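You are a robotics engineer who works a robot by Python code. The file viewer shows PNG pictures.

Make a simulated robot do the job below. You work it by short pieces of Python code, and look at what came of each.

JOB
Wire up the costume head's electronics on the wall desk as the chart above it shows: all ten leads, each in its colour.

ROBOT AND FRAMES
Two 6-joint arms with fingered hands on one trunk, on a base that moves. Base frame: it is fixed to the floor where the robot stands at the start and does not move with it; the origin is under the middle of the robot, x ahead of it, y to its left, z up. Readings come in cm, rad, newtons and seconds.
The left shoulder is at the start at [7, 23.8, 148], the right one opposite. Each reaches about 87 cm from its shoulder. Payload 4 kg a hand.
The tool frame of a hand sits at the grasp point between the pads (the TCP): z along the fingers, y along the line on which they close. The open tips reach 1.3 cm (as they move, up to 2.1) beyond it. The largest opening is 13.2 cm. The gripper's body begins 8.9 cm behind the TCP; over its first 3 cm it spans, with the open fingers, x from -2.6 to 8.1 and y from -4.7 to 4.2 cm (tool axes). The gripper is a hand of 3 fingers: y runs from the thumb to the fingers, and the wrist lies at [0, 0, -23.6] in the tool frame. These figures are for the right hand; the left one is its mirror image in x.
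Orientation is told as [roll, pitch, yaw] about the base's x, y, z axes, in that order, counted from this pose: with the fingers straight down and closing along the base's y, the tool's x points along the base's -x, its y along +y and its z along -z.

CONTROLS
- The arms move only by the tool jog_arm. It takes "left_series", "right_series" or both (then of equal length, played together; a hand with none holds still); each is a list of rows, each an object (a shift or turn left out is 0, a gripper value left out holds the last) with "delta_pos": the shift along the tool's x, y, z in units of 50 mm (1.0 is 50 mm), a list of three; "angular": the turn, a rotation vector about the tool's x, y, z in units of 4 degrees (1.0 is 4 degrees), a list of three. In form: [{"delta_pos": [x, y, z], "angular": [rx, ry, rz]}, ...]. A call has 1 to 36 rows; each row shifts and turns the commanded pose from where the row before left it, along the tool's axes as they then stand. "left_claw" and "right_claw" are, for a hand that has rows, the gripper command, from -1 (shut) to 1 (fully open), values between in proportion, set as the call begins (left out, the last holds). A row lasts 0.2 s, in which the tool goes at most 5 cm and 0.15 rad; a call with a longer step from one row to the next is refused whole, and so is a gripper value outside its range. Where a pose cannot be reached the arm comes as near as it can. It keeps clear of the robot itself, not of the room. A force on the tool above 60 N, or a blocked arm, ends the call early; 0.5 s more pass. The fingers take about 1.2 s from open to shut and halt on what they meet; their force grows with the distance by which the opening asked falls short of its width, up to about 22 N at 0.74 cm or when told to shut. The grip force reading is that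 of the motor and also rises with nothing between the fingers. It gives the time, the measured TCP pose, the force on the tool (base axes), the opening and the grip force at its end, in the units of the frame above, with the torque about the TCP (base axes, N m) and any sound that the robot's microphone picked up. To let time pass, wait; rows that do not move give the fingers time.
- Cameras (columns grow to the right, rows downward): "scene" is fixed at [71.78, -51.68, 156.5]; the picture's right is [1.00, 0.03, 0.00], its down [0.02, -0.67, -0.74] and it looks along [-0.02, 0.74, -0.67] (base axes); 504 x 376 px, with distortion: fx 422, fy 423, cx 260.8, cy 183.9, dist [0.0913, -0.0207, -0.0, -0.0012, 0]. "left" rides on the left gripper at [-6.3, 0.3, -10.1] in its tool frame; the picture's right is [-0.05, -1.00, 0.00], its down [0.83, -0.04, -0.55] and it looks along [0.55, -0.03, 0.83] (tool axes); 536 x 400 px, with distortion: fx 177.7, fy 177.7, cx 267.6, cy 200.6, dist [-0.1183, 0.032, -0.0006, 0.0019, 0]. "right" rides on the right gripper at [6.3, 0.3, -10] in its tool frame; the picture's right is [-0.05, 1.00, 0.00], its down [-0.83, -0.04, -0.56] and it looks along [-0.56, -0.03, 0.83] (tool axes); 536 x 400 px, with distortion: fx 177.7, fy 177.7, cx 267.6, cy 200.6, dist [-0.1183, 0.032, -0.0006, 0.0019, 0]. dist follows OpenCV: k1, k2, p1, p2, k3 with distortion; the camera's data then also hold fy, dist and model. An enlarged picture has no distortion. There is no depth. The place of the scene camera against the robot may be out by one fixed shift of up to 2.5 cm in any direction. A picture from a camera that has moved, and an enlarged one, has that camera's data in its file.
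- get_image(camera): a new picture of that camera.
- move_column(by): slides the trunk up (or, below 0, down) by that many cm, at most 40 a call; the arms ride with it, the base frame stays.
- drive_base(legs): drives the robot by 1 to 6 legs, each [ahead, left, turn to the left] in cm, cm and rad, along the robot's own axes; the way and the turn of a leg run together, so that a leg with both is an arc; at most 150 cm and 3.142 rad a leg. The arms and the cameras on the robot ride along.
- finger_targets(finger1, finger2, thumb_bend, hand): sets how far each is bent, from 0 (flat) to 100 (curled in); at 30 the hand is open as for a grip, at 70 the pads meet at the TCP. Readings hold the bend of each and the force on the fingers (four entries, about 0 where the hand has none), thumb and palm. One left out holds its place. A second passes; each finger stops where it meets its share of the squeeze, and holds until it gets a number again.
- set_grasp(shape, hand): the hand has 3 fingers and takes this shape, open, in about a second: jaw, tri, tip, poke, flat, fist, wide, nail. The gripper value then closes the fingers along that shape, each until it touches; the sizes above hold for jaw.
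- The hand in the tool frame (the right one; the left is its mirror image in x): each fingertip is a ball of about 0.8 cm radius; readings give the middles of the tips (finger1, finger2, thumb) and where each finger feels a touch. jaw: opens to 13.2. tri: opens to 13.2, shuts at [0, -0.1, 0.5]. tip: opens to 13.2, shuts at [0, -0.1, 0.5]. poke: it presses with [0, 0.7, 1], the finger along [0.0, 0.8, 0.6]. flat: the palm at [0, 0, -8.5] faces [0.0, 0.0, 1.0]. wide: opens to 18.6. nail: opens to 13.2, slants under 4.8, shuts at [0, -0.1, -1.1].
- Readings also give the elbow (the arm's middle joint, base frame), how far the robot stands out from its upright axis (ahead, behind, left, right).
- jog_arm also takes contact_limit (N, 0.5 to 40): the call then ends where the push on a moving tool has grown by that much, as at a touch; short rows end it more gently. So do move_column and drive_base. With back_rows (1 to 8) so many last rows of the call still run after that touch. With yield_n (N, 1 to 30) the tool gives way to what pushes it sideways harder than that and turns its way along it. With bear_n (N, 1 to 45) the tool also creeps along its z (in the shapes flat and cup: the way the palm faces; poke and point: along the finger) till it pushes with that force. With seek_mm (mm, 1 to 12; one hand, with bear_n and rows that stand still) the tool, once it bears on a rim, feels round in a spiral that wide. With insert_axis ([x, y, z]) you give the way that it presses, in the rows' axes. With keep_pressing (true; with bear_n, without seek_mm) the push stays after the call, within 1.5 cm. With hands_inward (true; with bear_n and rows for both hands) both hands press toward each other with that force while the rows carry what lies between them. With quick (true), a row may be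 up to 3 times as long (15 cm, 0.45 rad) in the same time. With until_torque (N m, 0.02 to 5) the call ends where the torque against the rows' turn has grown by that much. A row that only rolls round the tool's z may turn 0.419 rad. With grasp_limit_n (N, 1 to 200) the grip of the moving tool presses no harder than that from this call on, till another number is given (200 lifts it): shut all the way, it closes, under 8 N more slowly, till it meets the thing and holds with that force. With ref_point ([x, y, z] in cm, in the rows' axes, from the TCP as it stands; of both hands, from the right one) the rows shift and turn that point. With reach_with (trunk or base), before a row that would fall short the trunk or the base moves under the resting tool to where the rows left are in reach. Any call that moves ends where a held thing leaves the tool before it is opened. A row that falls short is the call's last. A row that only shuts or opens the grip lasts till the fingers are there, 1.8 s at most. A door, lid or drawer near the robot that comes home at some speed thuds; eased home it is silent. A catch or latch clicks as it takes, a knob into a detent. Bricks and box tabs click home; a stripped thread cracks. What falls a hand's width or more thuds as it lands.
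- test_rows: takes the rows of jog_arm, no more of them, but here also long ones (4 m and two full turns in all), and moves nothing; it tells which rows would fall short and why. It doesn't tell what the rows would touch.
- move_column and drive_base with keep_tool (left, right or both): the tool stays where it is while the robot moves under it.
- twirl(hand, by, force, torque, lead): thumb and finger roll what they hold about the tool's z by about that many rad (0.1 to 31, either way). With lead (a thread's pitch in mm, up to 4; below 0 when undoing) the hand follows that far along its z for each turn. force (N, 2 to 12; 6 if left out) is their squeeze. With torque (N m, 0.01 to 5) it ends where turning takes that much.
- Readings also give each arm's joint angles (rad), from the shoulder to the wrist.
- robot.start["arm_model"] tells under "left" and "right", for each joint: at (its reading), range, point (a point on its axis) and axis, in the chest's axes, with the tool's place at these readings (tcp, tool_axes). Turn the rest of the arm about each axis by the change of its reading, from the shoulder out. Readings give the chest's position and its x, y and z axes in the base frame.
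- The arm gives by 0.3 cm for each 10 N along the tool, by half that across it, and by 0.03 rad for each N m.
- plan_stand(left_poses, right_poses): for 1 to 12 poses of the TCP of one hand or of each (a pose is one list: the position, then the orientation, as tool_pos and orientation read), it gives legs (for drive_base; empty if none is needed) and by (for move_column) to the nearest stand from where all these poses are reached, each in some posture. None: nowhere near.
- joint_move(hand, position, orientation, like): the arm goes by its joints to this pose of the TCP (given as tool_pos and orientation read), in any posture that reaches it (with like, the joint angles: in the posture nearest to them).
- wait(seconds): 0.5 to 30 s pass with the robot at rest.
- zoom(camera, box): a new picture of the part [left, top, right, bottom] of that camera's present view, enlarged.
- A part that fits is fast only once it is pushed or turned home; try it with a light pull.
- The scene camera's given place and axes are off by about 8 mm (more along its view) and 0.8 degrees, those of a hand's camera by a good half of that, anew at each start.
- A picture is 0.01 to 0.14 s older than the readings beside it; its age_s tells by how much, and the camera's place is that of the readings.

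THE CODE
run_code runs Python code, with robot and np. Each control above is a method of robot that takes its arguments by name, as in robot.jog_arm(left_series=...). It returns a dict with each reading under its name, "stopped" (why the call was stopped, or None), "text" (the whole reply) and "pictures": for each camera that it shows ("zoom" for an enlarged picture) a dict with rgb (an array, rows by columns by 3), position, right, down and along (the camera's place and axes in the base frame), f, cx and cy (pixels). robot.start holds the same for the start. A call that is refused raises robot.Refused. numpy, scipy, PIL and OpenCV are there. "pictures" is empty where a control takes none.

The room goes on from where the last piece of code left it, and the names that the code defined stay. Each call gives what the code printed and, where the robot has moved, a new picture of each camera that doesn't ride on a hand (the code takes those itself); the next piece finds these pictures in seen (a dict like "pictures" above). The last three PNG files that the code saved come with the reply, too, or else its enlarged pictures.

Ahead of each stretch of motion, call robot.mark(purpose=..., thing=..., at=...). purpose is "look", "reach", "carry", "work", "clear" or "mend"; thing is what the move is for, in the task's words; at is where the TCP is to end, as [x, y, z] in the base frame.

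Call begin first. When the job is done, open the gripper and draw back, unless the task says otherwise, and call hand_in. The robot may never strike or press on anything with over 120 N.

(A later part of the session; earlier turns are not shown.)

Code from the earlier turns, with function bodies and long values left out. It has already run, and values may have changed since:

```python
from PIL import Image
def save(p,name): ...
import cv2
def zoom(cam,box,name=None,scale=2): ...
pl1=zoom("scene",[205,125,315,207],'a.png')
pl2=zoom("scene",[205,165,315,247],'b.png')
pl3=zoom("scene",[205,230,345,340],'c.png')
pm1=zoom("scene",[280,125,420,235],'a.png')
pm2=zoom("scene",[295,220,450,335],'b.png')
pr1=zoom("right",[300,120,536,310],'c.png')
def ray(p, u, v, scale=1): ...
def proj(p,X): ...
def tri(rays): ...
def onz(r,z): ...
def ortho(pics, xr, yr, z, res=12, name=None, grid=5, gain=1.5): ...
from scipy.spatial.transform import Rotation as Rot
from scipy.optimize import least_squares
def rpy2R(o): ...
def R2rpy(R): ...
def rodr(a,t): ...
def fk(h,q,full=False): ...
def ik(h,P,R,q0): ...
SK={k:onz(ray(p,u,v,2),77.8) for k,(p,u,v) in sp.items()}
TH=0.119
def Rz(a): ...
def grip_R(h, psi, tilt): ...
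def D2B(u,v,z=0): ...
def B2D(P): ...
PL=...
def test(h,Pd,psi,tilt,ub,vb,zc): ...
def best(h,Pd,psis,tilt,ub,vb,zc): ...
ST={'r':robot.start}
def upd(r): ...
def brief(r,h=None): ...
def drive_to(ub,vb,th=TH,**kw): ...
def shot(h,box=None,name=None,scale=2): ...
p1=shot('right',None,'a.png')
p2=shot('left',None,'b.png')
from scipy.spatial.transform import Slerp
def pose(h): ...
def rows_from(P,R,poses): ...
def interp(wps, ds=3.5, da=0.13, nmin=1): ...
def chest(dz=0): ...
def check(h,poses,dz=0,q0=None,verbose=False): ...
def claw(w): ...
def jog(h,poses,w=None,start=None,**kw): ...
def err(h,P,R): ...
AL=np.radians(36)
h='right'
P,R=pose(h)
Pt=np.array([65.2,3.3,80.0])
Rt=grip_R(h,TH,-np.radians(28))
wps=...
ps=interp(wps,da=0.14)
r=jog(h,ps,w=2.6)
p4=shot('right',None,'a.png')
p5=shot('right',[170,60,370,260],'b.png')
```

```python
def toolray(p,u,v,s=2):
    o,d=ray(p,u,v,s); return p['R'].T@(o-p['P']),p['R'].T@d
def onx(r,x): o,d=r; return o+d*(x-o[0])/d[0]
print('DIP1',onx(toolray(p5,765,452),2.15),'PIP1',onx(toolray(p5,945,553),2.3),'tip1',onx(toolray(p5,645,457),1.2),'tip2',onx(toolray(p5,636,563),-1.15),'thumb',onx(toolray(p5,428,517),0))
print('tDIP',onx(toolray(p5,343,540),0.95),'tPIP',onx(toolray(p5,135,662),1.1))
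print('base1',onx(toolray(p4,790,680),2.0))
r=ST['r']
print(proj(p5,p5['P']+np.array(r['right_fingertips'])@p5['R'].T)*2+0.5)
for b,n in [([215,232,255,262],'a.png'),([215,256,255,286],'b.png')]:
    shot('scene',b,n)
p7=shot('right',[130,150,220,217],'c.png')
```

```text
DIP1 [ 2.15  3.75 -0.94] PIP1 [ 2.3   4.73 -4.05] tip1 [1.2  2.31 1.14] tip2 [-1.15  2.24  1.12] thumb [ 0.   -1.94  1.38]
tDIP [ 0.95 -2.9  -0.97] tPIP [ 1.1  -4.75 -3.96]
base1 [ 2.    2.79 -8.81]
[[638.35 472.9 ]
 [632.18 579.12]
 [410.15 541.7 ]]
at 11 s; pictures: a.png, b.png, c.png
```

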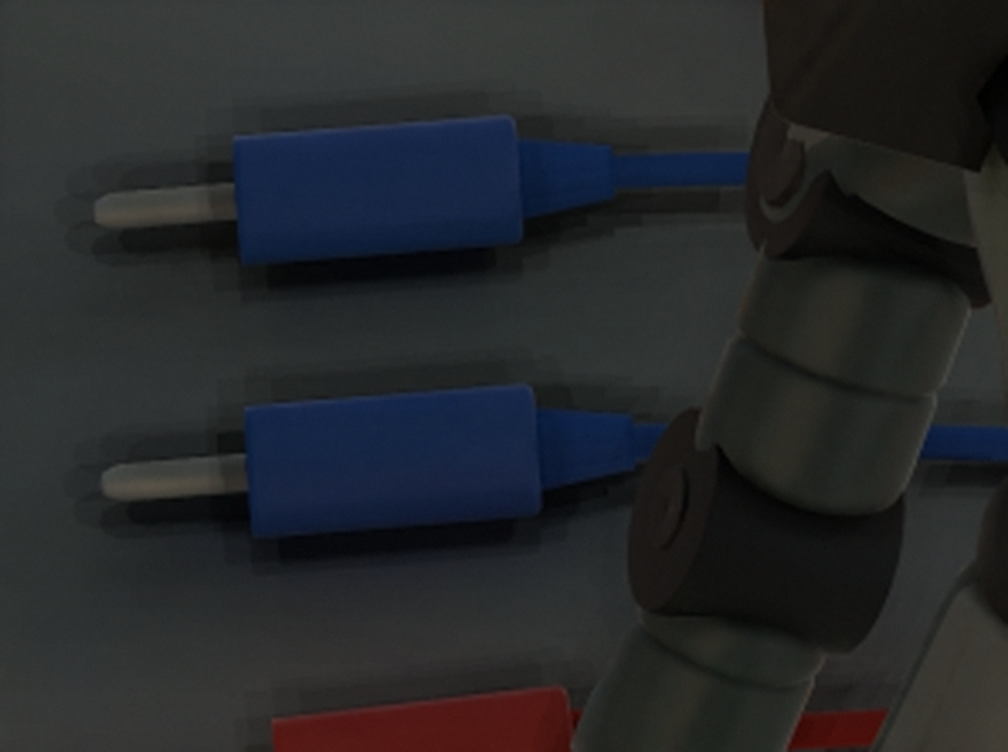

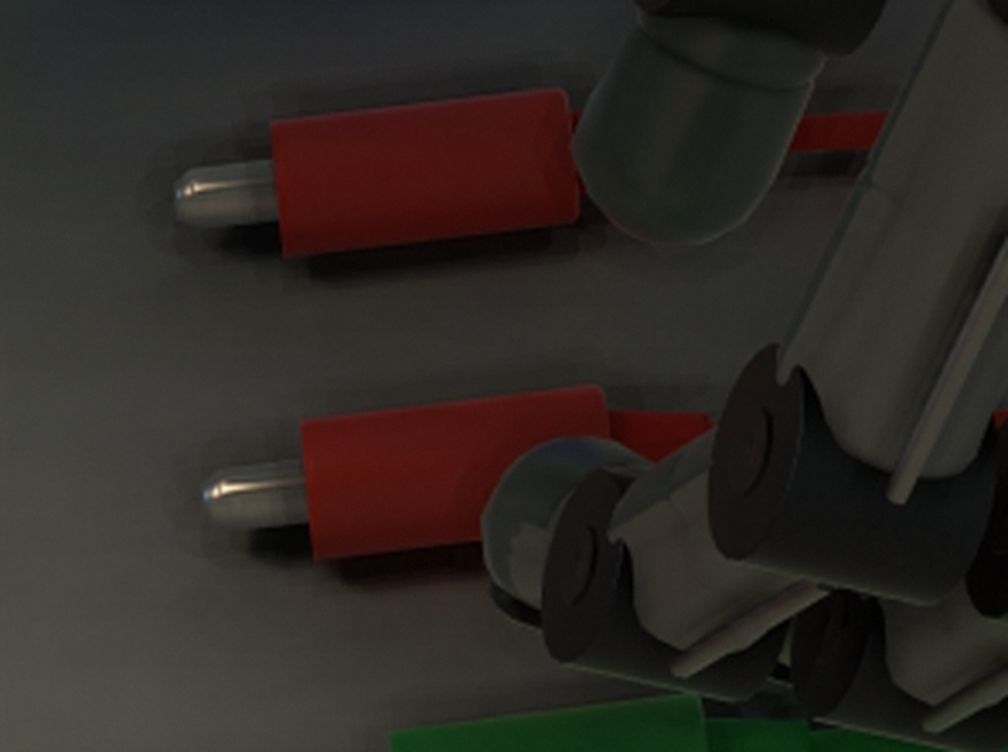

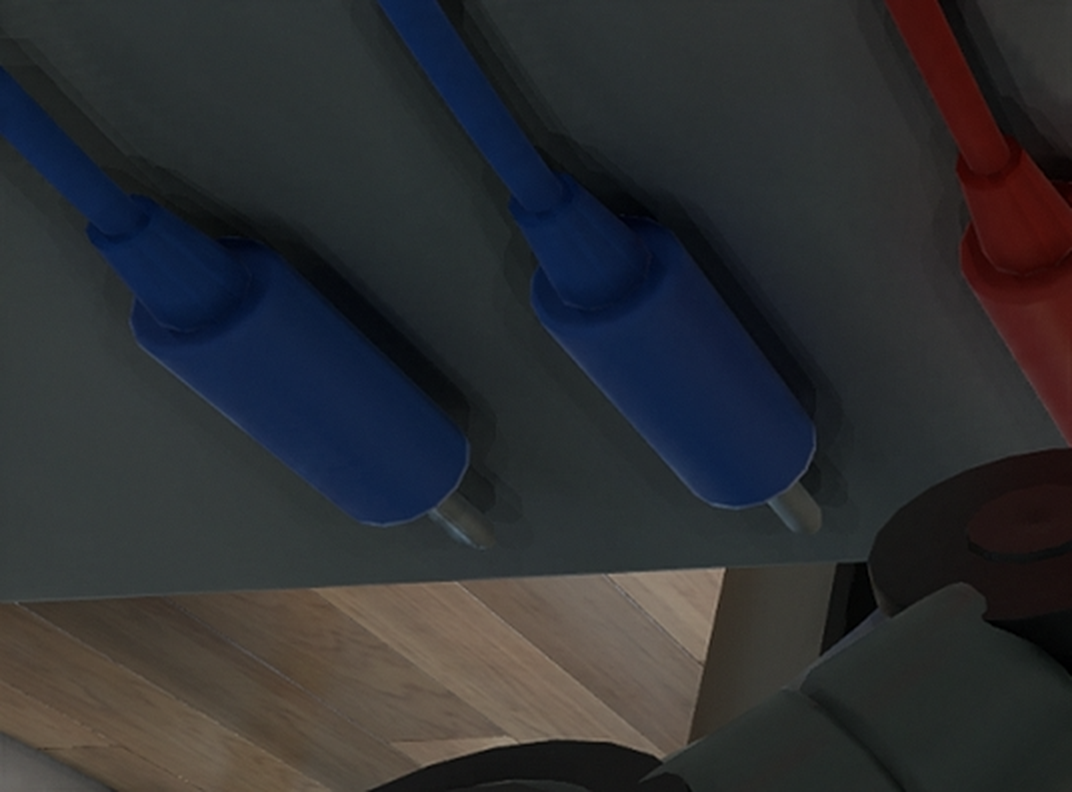

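```python
LB,RB,LR=2.8,0.65,0.92
def unit(v): v=np.array(v,float); return v/np.linalg.norm(v)
def basis(a):
    a=unit(a); e=np.cross(a,[0,0,1.]) if abs(a[2])<0.9 else np.cross(a,[0,1.,0]); e=unit(e); return e,np.cross(a,e)
_t=np.linspace(0,2*np.pi,32,endpoint=False)
def ring(c,a,r):
    e,f=basis(a); return c+r*(np.cos(_t)[:,None]*e+np.sin(_t)[:,None]*f)
def hull(p,pts):
    uv=proj(p,pts); idx=cv2.convexHull(uv.astype(np.float32),returnPoints=False)[:,0]; return uv[idx]
def sdh(H,xy):
    E=np.roll(H,-1,0)-H; N=np.stack([E[:,1],-E[:,0]],1); N/=np.linalg.norm(N,axis=1)[:,None]+1e-12
    if ((H.mean(0)-H[0])@N[0])>0: N=-N
    return (xy@N.T-(H*N).sum(1)).max(1)
def plug_hulls(p,B,a,red=False):
    # B: centre of the body's front face, a: unit vector from pin to tail
    body=hull(p,np.vstack([ring(B,a,RB),ring(B+a*LB,a,RB)]))
    rel=hull(p,np.vstack([ring(B+a*LB,a,0.39),ring(B+a*(LB+LR),a,0.27)]))
    lp,rp=(0.95,0.28) if red else (1.41,0.175)
    pin=hull(p,np.vstack([ring(B,a,rp),ring(B-a*(lp-rp),a,rp),ring(B-a*lp,a,rp*0.35)]))
    return body,rel,pin
def colour_score(rgb,col):
    im=cv2.GaussianBlur(np.asarray(rgb).astype(np.float32),(0,0),0.8); R,G,B=im[...,0],im[...,1],im[...,2]
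    if col=='blue': return (B-0.5*(R+G))/(im.sum(-1)/3+12)
    if col=='red': return (R-0.5*(B+G))/(im.sum(-1)/3+12)
    if col=='green': return (G-0.5*(B+R))/(im.sum(-1)/3+12)
    if col=='yellow': return (0.5*(R+G)-B)/(im.sum(-1)/3+12)
    if col=='white': return np.log(R+8)+1.5*(R-B)/(im.sum(-1)/3+12)
def find_socket(p,X,rad=1.6,res=25):
    n=int(rad*res)*2+1+int(2.6*res); g=(np.arange(n)-n//2)/res
    XX,YY=np.meshgrid(X[0]+g,X[1]+g,indexing='ij'); P=np.stack([XX.ravel(),YY.ravel(),np.full(XX.size,X[2])],-1)
    uv=proj(p,P).reshape(n,n,2).astype(np.float32); im=np.asarray(p['rgb']).astype(np.float32).min(-1)
    c=uv[n//2,n//2]
    if not(4<c[0]<im.shape[1]-4 and 4<c[1]<im.shape[0]-4) or (X-p['position'])@p['along']<1: return None
    w=cv2.remap(im,uv[...,0],uv[...,1],cv2.INTER_LINEAR,borderMode=cv2.BORDER_REPLICATE)
    m=int(1.25*res); gg=np.arange(-m,m+1)/res; rr=np.hypot(*np.meshgrid(gg,gg)); T=(1/(1+np.exp((rr-0.93)/0.04))*1/(1+np.exp(-(rr-0.3)/0.05))).astype(np.float32)
    C=cv2.matchTemplate(w,T,cv2.TM_CCOEFF_NORMED); i,j=np.unravel_index(C.argmax(),C.shape)
    if not(0<i<C.shape[0]-1 and 0<j<C.shape[1]-1): return None
    di=0.5*(C[i-1,j]-C[i+1,j])/(C[i-1,j]-2*C[i,j]+C[i+1,j]); dj=0.5*(C[i,j-1]-C[i,j+1])/(C[i,j-1]-2*C[i,j]+C[i,j+1])
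    Xn=np.array([X[0]+g[0]+(i+di+m)/res,X[1]+g[0]+(j+dj+m)/res,X[2]])
    return Xn,proj(p,Xn)[0],float(C.max())
pr1['cam']='right'; pr1['P']=np.array(robot.start['right_tool_pos']); pr1['R']=rpy2R(robot.start['right_orientation'])
for p in (pm1,pm2,pl1,pl2,pl3): p['cam']='scene'
for nm,p in [('pm1',pm1),('pm2',pm2),('pr1',pr1),('p1',p1),('p2',p2)]:
    print(nm)
    for k in SK:
        f=find_socket(p,SK[k],rad=0.6 if p['cam']=='scene' else 2.2)
        if f and f[2]>0.6: print('  ',k,f[0]-SK[k],round(f[2],2))
```

```text
pm1
   OUTA [ 0.01 -0.01  0.  ] 0.92
   OUTB [-0.02  0.01  0.  ] 0.91
   AMPP [0.02 0.03 0.  ] 0.97
   AMPM [-0.    0.01  0.  ] 0.97
   AMPS [0.01 0.   0.  ] 0.97
   LFAN [-0.01  0.06  0.  ] 0.98
   LEAR [-0.01  0.02  0.  ] 0.98
   LEYE [0.01 0.01 0.  ] 0.97
   REYE [0. 0. 0.] 0.96
   EARL [ 0.03 -0.01  0.  ] 0.98
   EYEL [0.02 0.02 0.  ] 0.98
   FANL [0.01 0.01 0.  ] 0.98
   POW [-0.01  0.01  0.  ] 0.98
   FANR [ 0.02 -0.    0.  ] 0.98
   EYER [0.02 0.03 0.  ] 0.98
   EARR [0.02 0.02 0.  ] 0.97
pm2
   EARR [ 0.02 -0.01  0.  ] 0.98
   MIC [0.01 0.01 0.  ] 0.95
   SPK [-0.    0.01  0.  ] 0.97
   RFAN [0. 0. 0.] 0.97
   REAR [-0.01 -0.01  0.  ] 0.97
pr1
   OUTA [-0.24 -1.76  0.  ] 0.94
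   OUTB [-0.28 -1.7   0.  ] 0.92
   AMPP [-0.26 -1.6   0.  ] 0.96
   LFAN [-0.88 -2.19  0.  ] 0.95
   LEAR [ 0.08 -1.79  0.  ] 0.95
   EARL [-0.09 -1.73  0.  ] 0.94
   EYEL [-0.09 -1.68  0.  ] 0.95
   FANL [-0.54  1.97  0.  ] 0.95
   SPK [-0.29 -1.41  0.  ] 0.97
p1
   OUTA [-1.61 -1.9   0.  ] 0.94
   OUTB [-1.62 -1.93  0.  ] 0.95
   AMPP [-1.53 -2.03  0.  ] 0.98
   AMPM [-2.03  1.92  0.  ] 0.98
   AMPS [-2.    1.86  0.  ] 0.97
   LFAN [-1.76 -2.24  0.  ] 0.93
   LEAR [-1.22 -1.88  0.  ] 0.86
   EARL [-1.38 -2.02  0.  ] 0.93
   EYEL [-1.83  1.68  0.  ] 0.93
   FANL [-1.81  1.61  0.  ] 0.93
   MIC [-1.6  -2.07  0.  ] 0.97
   RFAN [-1.64 -2.13  0.  ] 0.95
p2
   OUTB [-0.98 -1.95  0.  ] 0.91
at 11 s; pictures: none, as the robot has not moved
```

```python
def finger_caps(h,r=None):
    # capsules (a,b,radius) of the fingers in the tool frame
    r=r or ST['r']; tips=np.array(r[h+'_fingertips']); caps=[]
    for i,t in enumerate(tips):
        s=1 if i<2 else -1; y=abs(t[1])
        dip=np.array([t[0],s*(y+(1.55 if i<2 else 1.05)),-1.3]); pip=np.array([t[0],s*(3.9+0.42*y),-4.2]); b=np.array([t[0],s*2.8,-8.8])
        caps+= [(t,dip,0.85),(dip,dip+[0,0,1e-3],1.2),(dip,pip,1.0),(pip,pip+[0,0,1e-3],1.45),(pip,b,1.2)]
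    return caps
def occl_mask(p,caps_w,depth_ref,grow=0.08):
    H,W=p['rgb'].shape[:2]; m=np.zeros((H,W),np.uint8)
    for a,b,rad in caps_w:
        for t in np.linspace(0,1,12):
            c=a+(b-a)*t; d=(c-p['position'])@p['along']
            if d<1.5 or np.linalg.norm(c-p['position'])>depth_ref: continue
            v=unit(c-p['position']); pts=proj(p,ring(c,v,rad+grow))
            if np.abs(pts).max()<2e4: cv2.fillConvexPoly(m,np.round(pts).astype(np.int32),1)
    return m>0
def fit_plug(views,B,a,col,mode='flat',prior=None,iters=(6,3,1.5),verbose=False):
    # views: list of (picture, occlusion mask or None)
    B=np.array(B,float); a=unit(a); scs=[colour_score(p['rgb'],col) for p,_ in views]
    for it,wid in enumerate(iters):
        e,f=basis(a); C=B+a*LB/2; data=[]
        def unpack(x):
            if mode=='flat': c=C+[x[0],x[1],0]; aa=Rz(x[2]/2)@a
            else: c=C+x[:3]; aa=unit(a+e*x[3]/2+f*x[4]/2)
            return c-aa*LB/2,aa
        for (p,om),sc in zip(views,scs):
            body,rel,pin=plug_hulls(p,B,a,col=='red'); px=p['f']/((C-p['position'])@p['along'])  # px per cm
            sig=max(0.7,wid*0.012*px); band=max(4,3.5*sig)
            allp=np.vstack([body,rel]); lo=np.maximum(np.floor(allp.min(0)-band-2),0).astype(int); hi=np.minimum(np.ceil(allp.max(0)+band+2),[sc.shape[1]-1,sc.shape[0]-1]).astype(int)
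            if (hi<=lo).any(): continue
            st=max(1,int(sig/1.5)); U,V=np.meshgrid(np.arange(lo[0],hi[0],st),np.arange(lo[1],hi[1],st)); xy=np.stack([U.ravel(),V.ravel()],1)
            sd=np.minimum(sdh(body,xy),sdh(rel,xy)); val=sc[xy[:,1],xy[:,0]]; ok=np.ones(len(xy),bool)
            if om is not None: ok&=~om[xy[:,1],xy[:,0]]
            cab=hull(p,np.vstack([ring(B+a*(LB+LR),a,0.2),ring(B+a*(LB+LR+1.5),a,0.4)])); ok&=~((sdh(cab,xy)<sig)&(sdh(body,xy)>0))
            if col=='white': ok&=~((sdh(pin,xy)<sig)&(sdh(body,xy)>0))
            ins=ok&(sd<-sig); out=ok&(sd>sig)&(sd<band*1.5)
            if ins.sum()<5 or out.sum()<5: continue
            vi=np.percentile(val[ins],35); vo=np.median(val[out]); y=np.clip((val-vo)/(vi-vo),0,1)
            k=ok&(np.abs(sd)<band); data.append((p,xy[k].astype(float),y[k],sig/2,st))
        def res(x):
            b,aa=unpack(x); o=[]
            for p,xy,y,sg,st in data:
                body,rel,_=plug_hulls(p,b,aa); sd=np.minimum(sdh(body,xy),sdh(rel,xy)); o.append((y-1/(1+np.exp(np.clip(sd/sg,-30,30)))))
            if prior is not None: o.append(prior(b,aa))
            return np.concatenate(o)
        if not data: return B,a,9
        s=least_squares(res,np.zeros(3 if mode=='flat' else 5),diff_step=None,loss='soft_l1',f_scale=0.3,max_nfev=25,x_scale=0.1,jac=lambda x:np.stack([(res(x+np.eye(len(x))[i]*2e-3)-res(x-np.eye(len(x))[i]*2e-3))/4e-3 for i in range(len(x))],1))
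        B,a=unpack(s.x)
    return B,a,float(np.sqrt(np.mean(s.fun**2)))
def draw(p,plugs=(),pts=(),scale=2,gain=1.6,crop=None,mask=None):
    im=np.clip(np.asarray(p['rgb']).astype(np.float32)*gain,0,255).astype(np.uint8)
    im=cv2.resize(im,None,fx=scale,fy=scale,interpolation=cv2.INTER_CUBIC)
    f=lambda uv:np.round(((uv+0.5)*scale-0.5)*8).astype(np.int32)
    for B,a,red in plugs:
        for H in plug_hulls(p,B,a,red): cv2.polylines(im,[f(H)],True,(255,0,255),1,cv2.LINE_AA,3)
    for X in pts:
        X=np.array(X)
        if X.ndim==1: cv2.drawMarker(im,tuple(int(c) for c in f(proj(p,X))[0]//8),(0,255,255),cv2.MARKER_CROSS,12,1)
        else: cv2.polylines(im,[f(proj(p,X))],True,(0,255,255),1,cv2.LINE_AA,3)
    if mask is not None:
        cs,_=cv2.findContours(mask.astype(np.uint8),cv2.RETR_LIST,cv2.CHAIN_APPROX_NONE); cv2.polylines(im,[f(c[:,0].astype(float)) for c in cs],True,(255,255,0),1,cv2.LINE_AA,3)
    return im
COL={'b':'blue','y':'yellow','g':'green','r':'red','w':'white'}
UD=np.array([np.cos(TH),np.sin(TH),0]); VD=np.array([-np.sin(TH),np.cos(TH),0])
SF={}
for k,v in PL.items():
    p=pl3 if k[1]=='R' else (pl2 if k[1]=='C' else pl1)
    B,a,e=fit_plug([(p,None)],np.array([*v,74.8])-UD*1.4,UD,COL[k[0]],iters=(14,6,2)); SF[k]=(p,B,a); print(k,B+a*1.4,round(np.arctan2(a[1],a[0])-TH,3),round(e,2))
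Image.fromarray(draw(pl3,[(B,a,k[0]=='r') for k,(p,B,a) in SF.items() if p is pl3])).save('a.png')
```

```text
bL1 [57.73 60.28 74.8 ] -0.059 0.11
bL2 [57.96 56.87 74.8 ] -0.072 0.12
yL1 [58.08 51.45 74.8 ] 0.013 0.13
yL2 [58.49 48.05 74.8 ] 0.003 0.13
gC1 [59.79 37.76 74.8 ] 0.05 0.12
gC2 [60.17 34.31 74.8 ] 0.047 0.13
yC1 [60.67 31.02 74.8 ] 0.092 0.14
yC2 [60.97 27.52 74.8 ] 0.026 0.13
bR1 [62.29 17.12 74.8 ] -0.004 0.13
bR2 [62.7  13.71 74.8 ] 0.0 0.13
rR1 [63.29 10.02 74.8 ] 0.049 0.11
rR2 [63.86  6.63 74.8 ] 0.053 0.12
gR1 [64.96  3.29 74.8 ] 0.056 0.11
gR2 [65.54 -0.08 74.8 ] 0.045 0.13
wR1 [64.81 -3.29 74.8 ] 0.057 0.11
wR2 [65.4  -6.69 74.8 ] 0.056 0.1
at 11 s; pictures: a.png
```

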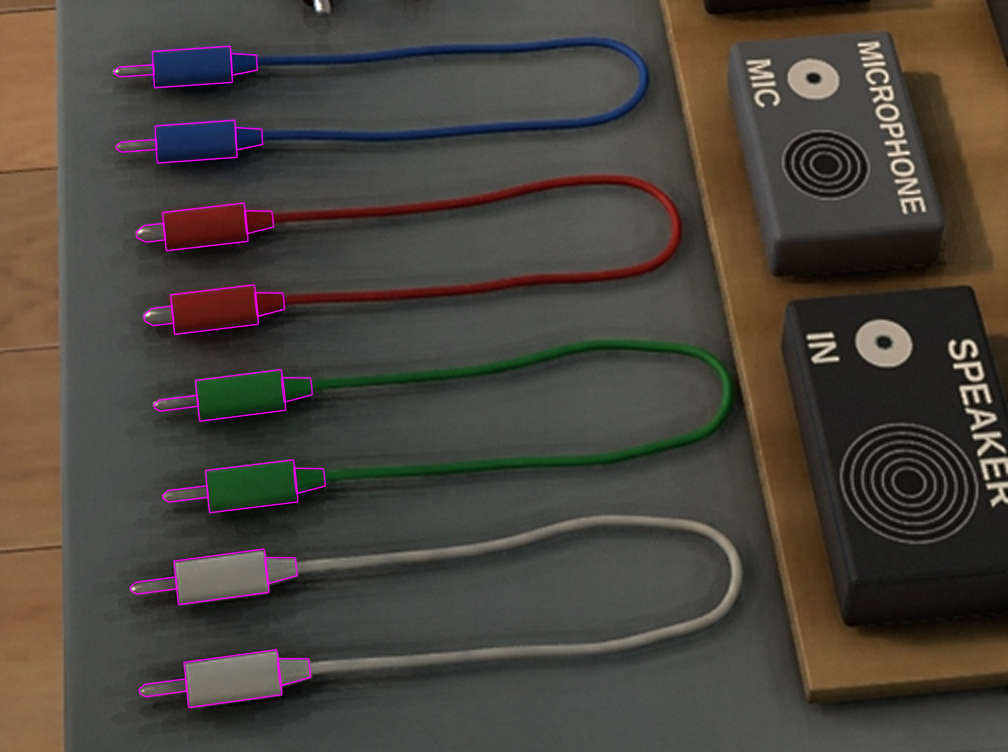

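```python
def caps_world(p,h,r=None): return [(p['P']+p['R']@a,p['P']+p['R']@b,rad) for a,b,rad in finger_caps(h,r)]
HF={}
for k,(u,v) in {'bR1':(92,500),'bR2':(217,490),'rR2':(490,470),'wR1':(893,455),'wR2':(1022,440)}.items():
    C=onz(ray(p5,u,v,2),74.8); a=SF[k][2]
    om=occl_mask(p5,caps_world(p5,'right'),99,0.3)
    B,a,e=fit_plug([(p5,om)],C-a*1.4,a,COL[k[0]],iters=(14,6,3,2)); HF[k]=(p5,B,a); print(k,B+a*1.4-(SF[k][1]+SF[k][2]*1.4),round(np.arctan2(a[1],a[0])-TH,3),round(e,2))
Image.fromarray(draw(p5,[(B,a,k[0]=='r') for k,(p,B,a) in HF.items()],mask=om)).save('a.png')
p8=shot('right',[222,163,322,238]); p9=shot('scene',[228,250,268,286])
def balls(p,h,P,R,r=None):
    T=P+np.array((r or ST['r'])[h+'_fingertips'])@R.T
    return [ring(c,c-p['position'],0.8) for c in T]
Image.fromarray(draw(p8,pts=balls(p8,'right',*pose('right')),gain=2.2)).save('b.png')
Image.fromarray(draw(p9,pts=balls(p9,'right',*pose('right')),gain=2.5)).save('c.png')
```

```text
bR1 [-3.48 -1.68  0.  ] 0.042 0.24
bR2 [-3.36 -2.01  0.  ] 0.025 0.24
rR2 [-3.18 -2.74  0.  ] 0.06 0.23
wR1 [-4.74 -4.13  0.  ] -0.246 0.38
wR2 [-4.28 -4.88  0.  ] -0.052 0.37
at 11 s; pictures: a.png, b.png, c.png
```

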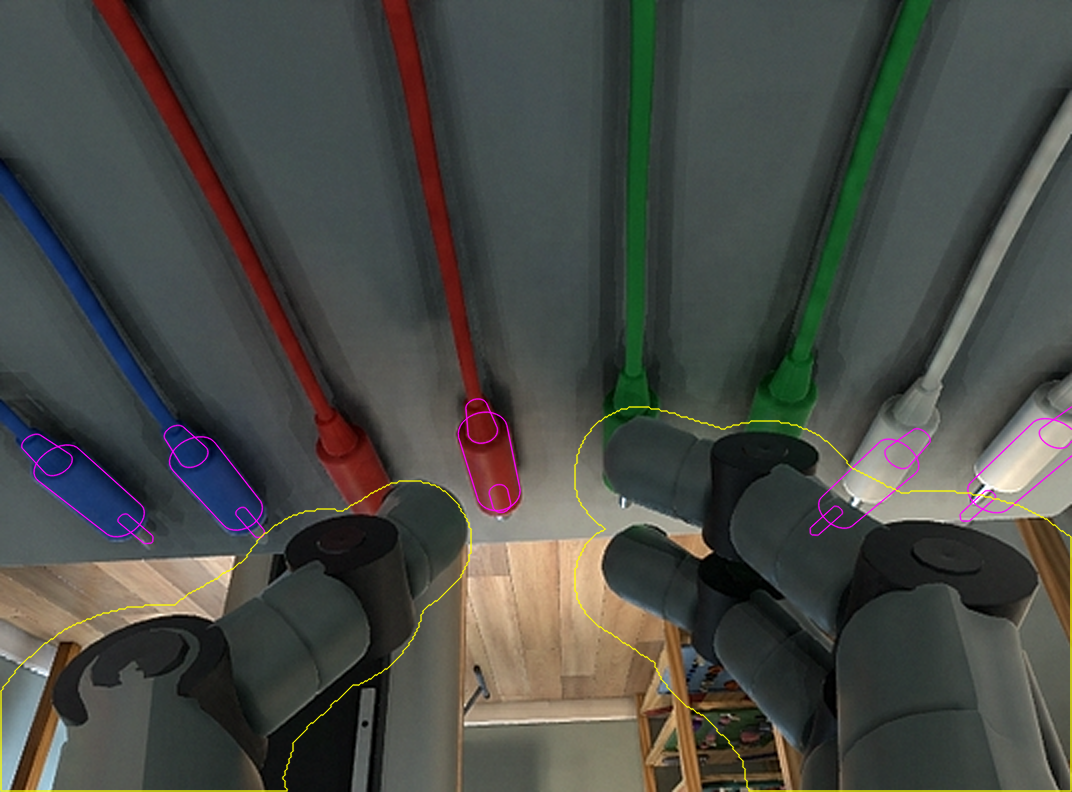

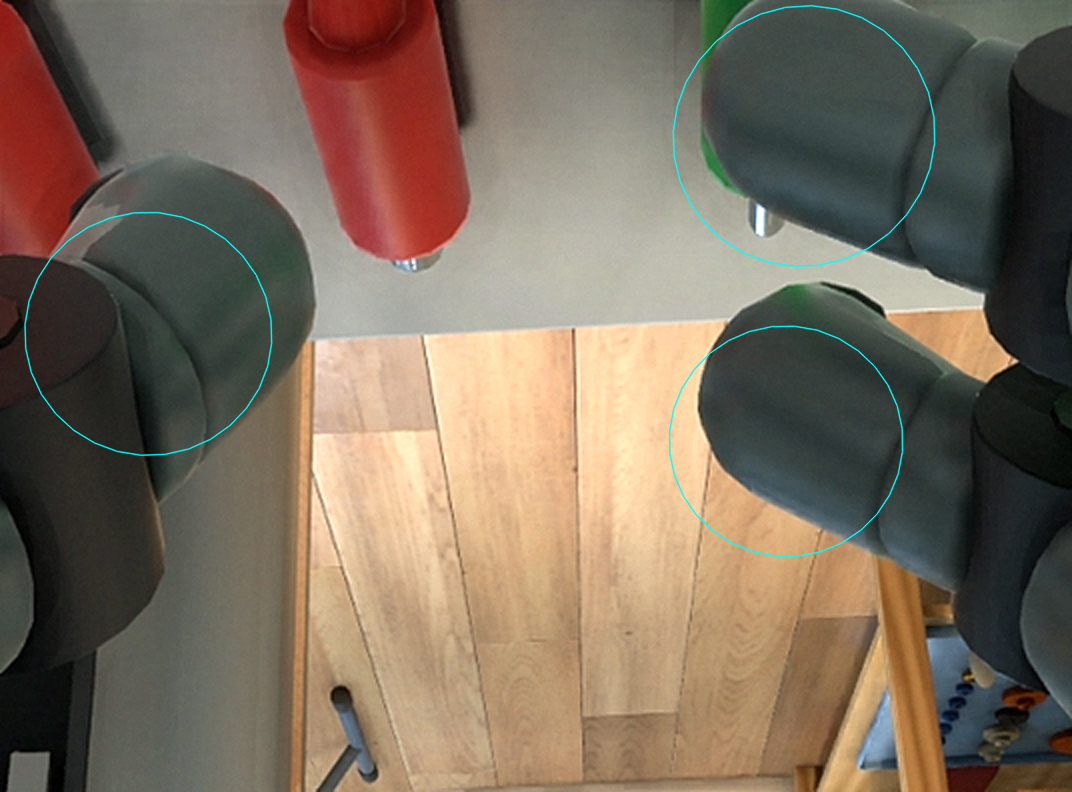

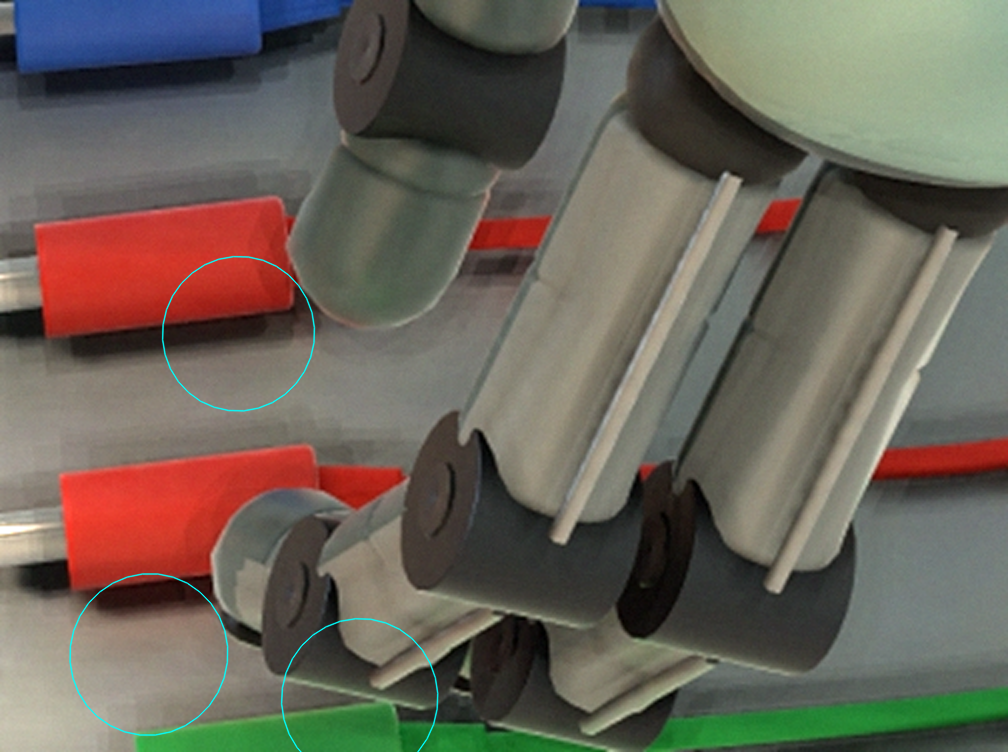

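```python
CAL={'scene':np.zeros(6),'right':np.zeros(6),'left':np.zeros(6)}
def corr(p,cal=None,dp=None):
    # corrected copy of a picture: cal = shift (cm) and turn (rad) in the camera's own axes
    c=(CAL[p['cam']] if cal is None else cal); raw=p.get('raw',p); q=dict(raw); q['raw']=raw
    if p['cam']=='scene': A=np.eye(3); 
    else: A=raw['R']
    Rw=A@Rot.from_rotvec(c[3:]).as_matrix()@A.T
    q['position']=np.array(raw['position'])+A@c[:3]+(0 if dp is None else dp)
    for k in ('right','down','along'): q[k]=Rw@np.array(raw[k])
    return q
OBS=[] # (picture, landmark name or fixed point, uv, sigma in rad)
for p in (pm1,pm2):
    for k in SK:
        f=find_socket(p,SK[k],rad=0.6)
        if f and f[2]>0.85: OBS.append((p,k,f[1],0.0003))
for k,(p,B,a) in SF.items(): OBS.append((p,k,proj(p,B+a*1.4)[0],0.0003))
for p,off in ((p1,[-1.55,-2.0,0]),(p2,[-1,-1.95,0])):
    for k in SK:
        f=find_socket(p,SK[k]+off,rad=0.8)
        if f and f[2]>0.85: OBS.append((p,k,f[1],0.002)); print(p['cam'],k,f[0]-SK[k])
for k in ('bR1','bR2','rR2'):
    p,B,a=HF[k]; OBS.append((p,k,proj(p,B+a*1.4)[0],0.006))
P,R=pose('right'); T=P+np.array(ST['r']['right_fingertips'])@R.T
hp=lambda u,v:np.array([(u+.5)/2-.5,(v+.5)/2-.5])
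for t,uv in zip(T,[(820,100),(808,392),(192,277)]): OBS.append((p8,t,hp(*uv),0.008))
OBS+= [(p9,T[2],hp(372,245),0.001),(p9,T[1],hp(292,570),0.001)]
LM={k:v.copy() for k,v in SK.items()}; LM.update({k:B+a*1.4 for k,(p,B,a) in SF.items()})
def ba(verbose=True):
    names=list(LM); cams=['scene','right','left']
    keys=sorted({tuple(o[0]['P'].round(2)) for o in OBS if o[0]['cam']!='scene'})
    x0=np.r_[np.concatenate([CAL[c] for c in cams]),LM['POW'][2],LM['bR1'][2],np.concatenate([LM[k][:2] for k in names]),np.zeros(3*len(keys))]
    groups={}
    for o in OBS: groups.setdefault(id(o[0]),[]).append(o)
    def un(x):
        cal={c:x[6*i:6*i+6] for i,c in enumerate(cams)}; lm={k:np.array([x[20+2*i],x[21+2*i],x[18] if k in SK else x[19]]) for i,k in enumerate(names)}
        dps={k:x[20+2*len(names)+3*i:][:3] for i,k in enumerate(keys)}; return cal,lm,dps
    def res(x):
        cal,lm,dps=un(x); o=[]
        for g in groups.values():
            p=g[0][0]; dp=None if p['cam']=='scene' else dps[tuple(p['P'].round(2))]; q=corr(p,cal[p['cam']],dp)
            X=np.array([lm[e[1]] if isinstance(e[1],str) else e[1]+(0 if dp is None else dp) for e in g])
            o.append(((proj(q,X)-np.array([e[2] for e in g]))/p['f']/np.array([e[3] for e in g])[:,None]).ravel())
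        o.append(cal['scene']/np.array([1.7,1.7,1.7,.012,.012,.012]))
        for c in cams[1:]: o.append(cal[c]/np.array([.35,.35,.35,.007,.007,.007]))
        o+= [d/0.08 for d in dps.values()]
        return np.concatenate(o)
    s=least_squares(res,x0,loss='soft_l1',f_scale=2,x_scale='jac'); cal,lm,dps=un(s.x); CAL.update({k:v.copy() for k,v in cal.items()}); LM.update(lm)
    if verbose:
        sd=np.sqrt(np.diag(np.linalg.inv(s.jac.T@s.jac)))
        for i,c in enumerate(cams): print(c,cal[c][:3],(cal[c][3:]*1000).round(1),'sd',sd[6*i:6*i+3],(sd[6*i+3:6*i+6]*1000).round(1))
        print('zs,zp',s.x[18:20],sd[18:20],'rms',np.sqrt(np.mean(s.fun**2)),'max',np.abs(s.fun).max(),'dp max',np.abs(np.array(list(dps.values()))).max(0))
    return s
s=ba()
for k in LM: print(k,LM[k],end='; ')
```

```text
right OUTA [-1.61 -1.9   0.  ]
right OUTB [-1.62 -1.93  0.  ]
right AMPP [-1.53 -2.03  0.  ]
right AMPM [-1.54 -2.09  0.  ]
right LFAN [-1.76 -2.23  0.  ]
right LEAR [-1.22 -1.88  0.  ]
right EARL [-1.38 -2.02  0.  ]
right EYEL [-1.35 -2.04  0.  ]
right EARR [-1.26 -2.29  0.  ]
right MIC [-1.6  -2.07  0.  ]
right SPK [-1.42 -2.31  0.  ]
right RFAN [-1.64 -2.13  0.  ]
right REAR [-1.   -2.57  0.  ]
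left OUTB [-0.98 -1.95  0.  ]
scene [-0.18 -1.09  0.47] [-5.2 20.1 -5.7] sd [0.66 0.57 0.7 ] [5.3 6.9 5.5]
right [-0.2  -0.15 -0.5 ] [-0.7  5.9  6.8] sd [0.11 0.08 0.14] [3.1 4.8 5.6]
left [ 0.28 -0.85 -0.39] [14.6  2.5  4. ] sd [0.29 0.57 0.41] [10.5  6.5  7.1]
zs,zp [78.96 76.63] [0.26 0.14] rms 0.7380854044566462 max 3.004078770488735 dp max [0.11 0.11 0.04]
OUTA [79.3  41.5  78.96]; OUTB [79.78 37.4  78.96]; AMPP [80.92 27.46 78.96]; AMPM [81.37 23.57 78.96]; AMPS [81.82 19.7  78.96]; LFAN [88.21 46.48 78.96]; LEAR [98.   48.56 78.96]; LEYE [99.35 33.08 78.96]; REYE [100.7   21.32  78.96]; EARL [90.11 37.65 78.96]; EYEL [90.52 34.05 78.96]; FANL [90.93 30.47 78.96]; POW [91.34 26.89 78.96]; FANR [91.75 23.31 78.96]; EYER [92.16 19.74 78.96]; EARR [92.57 16.14 78.96]; MIC [82.58 12.02 78.96]; SPK [83.93  1.31 78.96]; RFAN [92.87  5.94 78.96]; REAR [102.67   7.53  78.96]; bL1 [56.84 56.6  76.63]; bL2 [57.05 53.27 76.63]; yL1 [57.12 47.99 76.63]; yL2 [57.51 44.67 76.63]; gC1 [58.72 34.61 76.63]; gC2 [59.07 31.23 76.63]; yC1 [59.55 28.   76.63]; yC2 [59.82 24.58 76.63]; bR1 [61.05 14.38 76.63]; bR2 [61.43 11.05 76.63]; rR1 [61.99  7.43 76.63]; rR2 [62.54  4.11 76.63]; gR1 [63.59  0.82 76.63]; gR2 [64.14 -2.49 76.63]; wR1 [63.41 -5.62 76.63]; wR2 [63.97 -8.96 76.63];
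at 11 s; pictures: none, as the robot has not moved
```

```python
def scene_dir(k):
    p,B,a=SF[k]; q=corr(p); z=LM[k][2]
    A=onz(ray(q,*proj(p,B)[0]),z); Bb=onz(ray(q,*proj(p,B+a*LB)[0]),z); return unit(Bb-A),np.linalg.norm(Bb-A)
print([scene_dir(k)[1] for k in ('bR1','rR2')])
for it in range(2):
    q5=corr(p5); om=occl_mask(q5,caps_world(q5,'right'),99,0.1)
    OBS[:]=[o for o in OBS if o[0] is not p5]; HF={}
    for k in ('bR1','bR2','rR1','rR2','gR2'):
        a=scene_dir(k)[0]; B,a,e=fit_plug([(q5,om)],LM[k]-a*1.4,a,COL[k[0]],iters=(8,4,2)); HF[k]=(q5,B,a)
        B3,a3,e3=fit_plug([(q5,om)],B,a,COL[k[0]],mode='free',iters=(3,2))
        print(k,B+a*1.4-LM[k],round(e,2),'free',B3+a3*1.4-LM[k],a3,round(e3,2))
        OBS.append((p5,k,proj(q5,B+a*1.4)[0],0.002 if k in ('bR1','bR2','rR2') else 0.005))
    s=ba()
Image.fromarray(draw(q5,[(B,a,k[0]=='r') for k,(p,B,a) in HF.items()],mask=om)).save('a.png')
```

```text
[np.float64(2.7504927790105116), np.float64(2.74858588558824)]
bR1 [ 0.03 -0.15  0.  ] 0.23 free [-0.99  0.53 -0.69] [ 0.99  0.15 -0.01] 0.13
bR2 [ 0.04 -0.09  0.  ] 0.21 free [-0.92  0.35 -0.66] [ 0.99  0.14 -0.02] 0.13
rR1 [-0.16 -0.08  0.  ] 0.19 free [-1.13  0.16 -0.76] [ 0.96  0.24 -0.13] 0.13
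rR2 [0.03 0.   0.  ] 0.24 free [-1.05 -0.02 -0.8 ] [ 0.98  0.17 -0.02] 0.13
gR2 [-0.21  0.04  0.  ] 0.22 free [-1.13 -0.52 -0.86] [ 0.98  0.07 -0.16] 0.14
scene [-0.21 -0.96  0.41] [-5.7 19.3 -4.4] sd [0.65 0.57 0.7 ] [5.1 6.9 5.2]
right [-0.15 -0.15 -0.57] [0.  5.6 5.4] sd [0.1  0.08 0.13] [2.9 4.8 5.2]
left [ 0.35 -0.96 -0.41] [15.9  3.2  4.6] sd [0.3  0.62 0.42] [11.2  6.6  7.2]
zs,zp [79.07 76.59] [0.25 0.12] rms 0.758985778189093 max 2.9454984209473665 dp max [0.12 0.1  0.03]
bR1 [-0.   -0.08  0.  ] 0.21 free [-0.89  0.52 -0.6 ] [ 0.99  0.15 -0.01] 0.13
bR2 [-0.   -0.06  0.  ] 0.2 free [-0.82  0.32 -0.57] [ 0.99  0.14 -0.02] 0.13
rR1 [-0.14 -0.07  0.  ] 0.18 free [-1.03  0.14 -0.68] [ 0.96  0.24 -0.13] 0.14
rR2 [ 0.02 -0.03  0.  ] 0.22 free [-0.96 -0.05 -0.73] [ 0.98  0.17 -0.02] 0.13
gR2 [-0.16 -0.04  0.  ] 0.21 free [-1.03 -0.57 -0.82] [ 0.99  0.08 -0.15] 0.14
scene [-0.2  -0.97  0.42] [-5.7 19.5 -4.6] sd [0.66 0.57 0.7 ] [5.1 6.9 5.3]
right [-0.15 -0.15 -0.57] [0.  5.7 5.7] sd [0.1  0.08 0.13] [2.9 4.8 5.2]
left [ 0.34 -0.96 -0.41] [15.9  3.1  4.5] sd [0.3  0.62 0.42] [11.2  6.6  7.2]
zs,zp [79.06 76.59] [0.25 0.12] rms 0.7536048294050753 max 2.944778238121487 dp max [0.12 0.1  0.03]
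at 11 s; pictures: a.png
```

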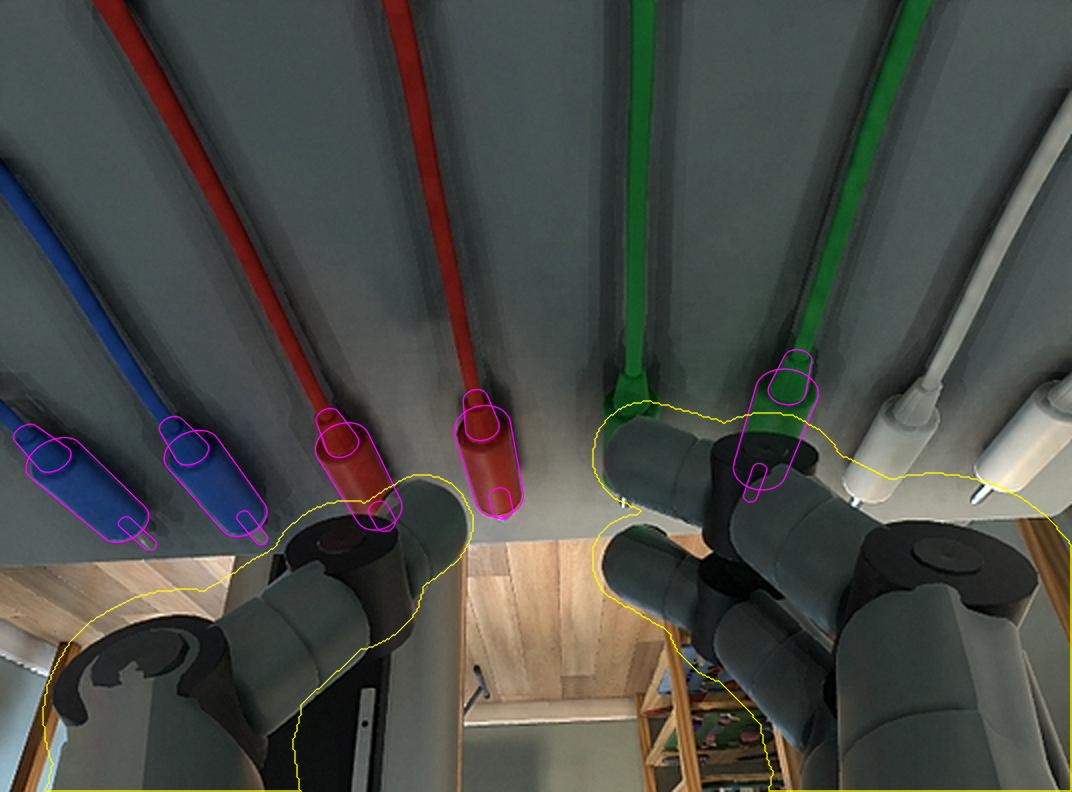

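```python
pz=shot('scene',[218,236,250,260]); pz2=shot('right',[185,150,265,210])
qz=corr(pz); qz2=corr(pz2); ims=[]
for q in (qz,qz2):
    pls=[]
    for k in ('bR1','bR2'):
        a=scene_dir(k)[0]; B,a,e=fit_plug([(q,None)],LM[k]-a*1.4,a,'blue',iters=(6,3,2)); pls.append((B,a,False)); print(k,B+a*1.4,e, 'dist',np.linalg.norm(B+a*1.4-q['position']))
    ims.append(draw(q,pls,gain=2.2))
Image.fromarray(ims[0]).save('a.png'); Image.fromarray(ims[1]).save('b.png')
print(pz['f'],pz2['f'])
```

```text
bR1 [61.02 14.4  76.59] 0.20404609876217414 dist 105.16332810289889
bR2 [61.41 11.06 76.59] 0.18585729989376806 dist 103.02517825522044
bR1 [61.01 14.41 76.59] 9 dist 20.14447090457014
bR2 [61.46 11.05 76.59] 0.22402473316701516 dist 18.354514529637587
6657.6 1130.7
at 11 s; pictures: a.png, b.png
```

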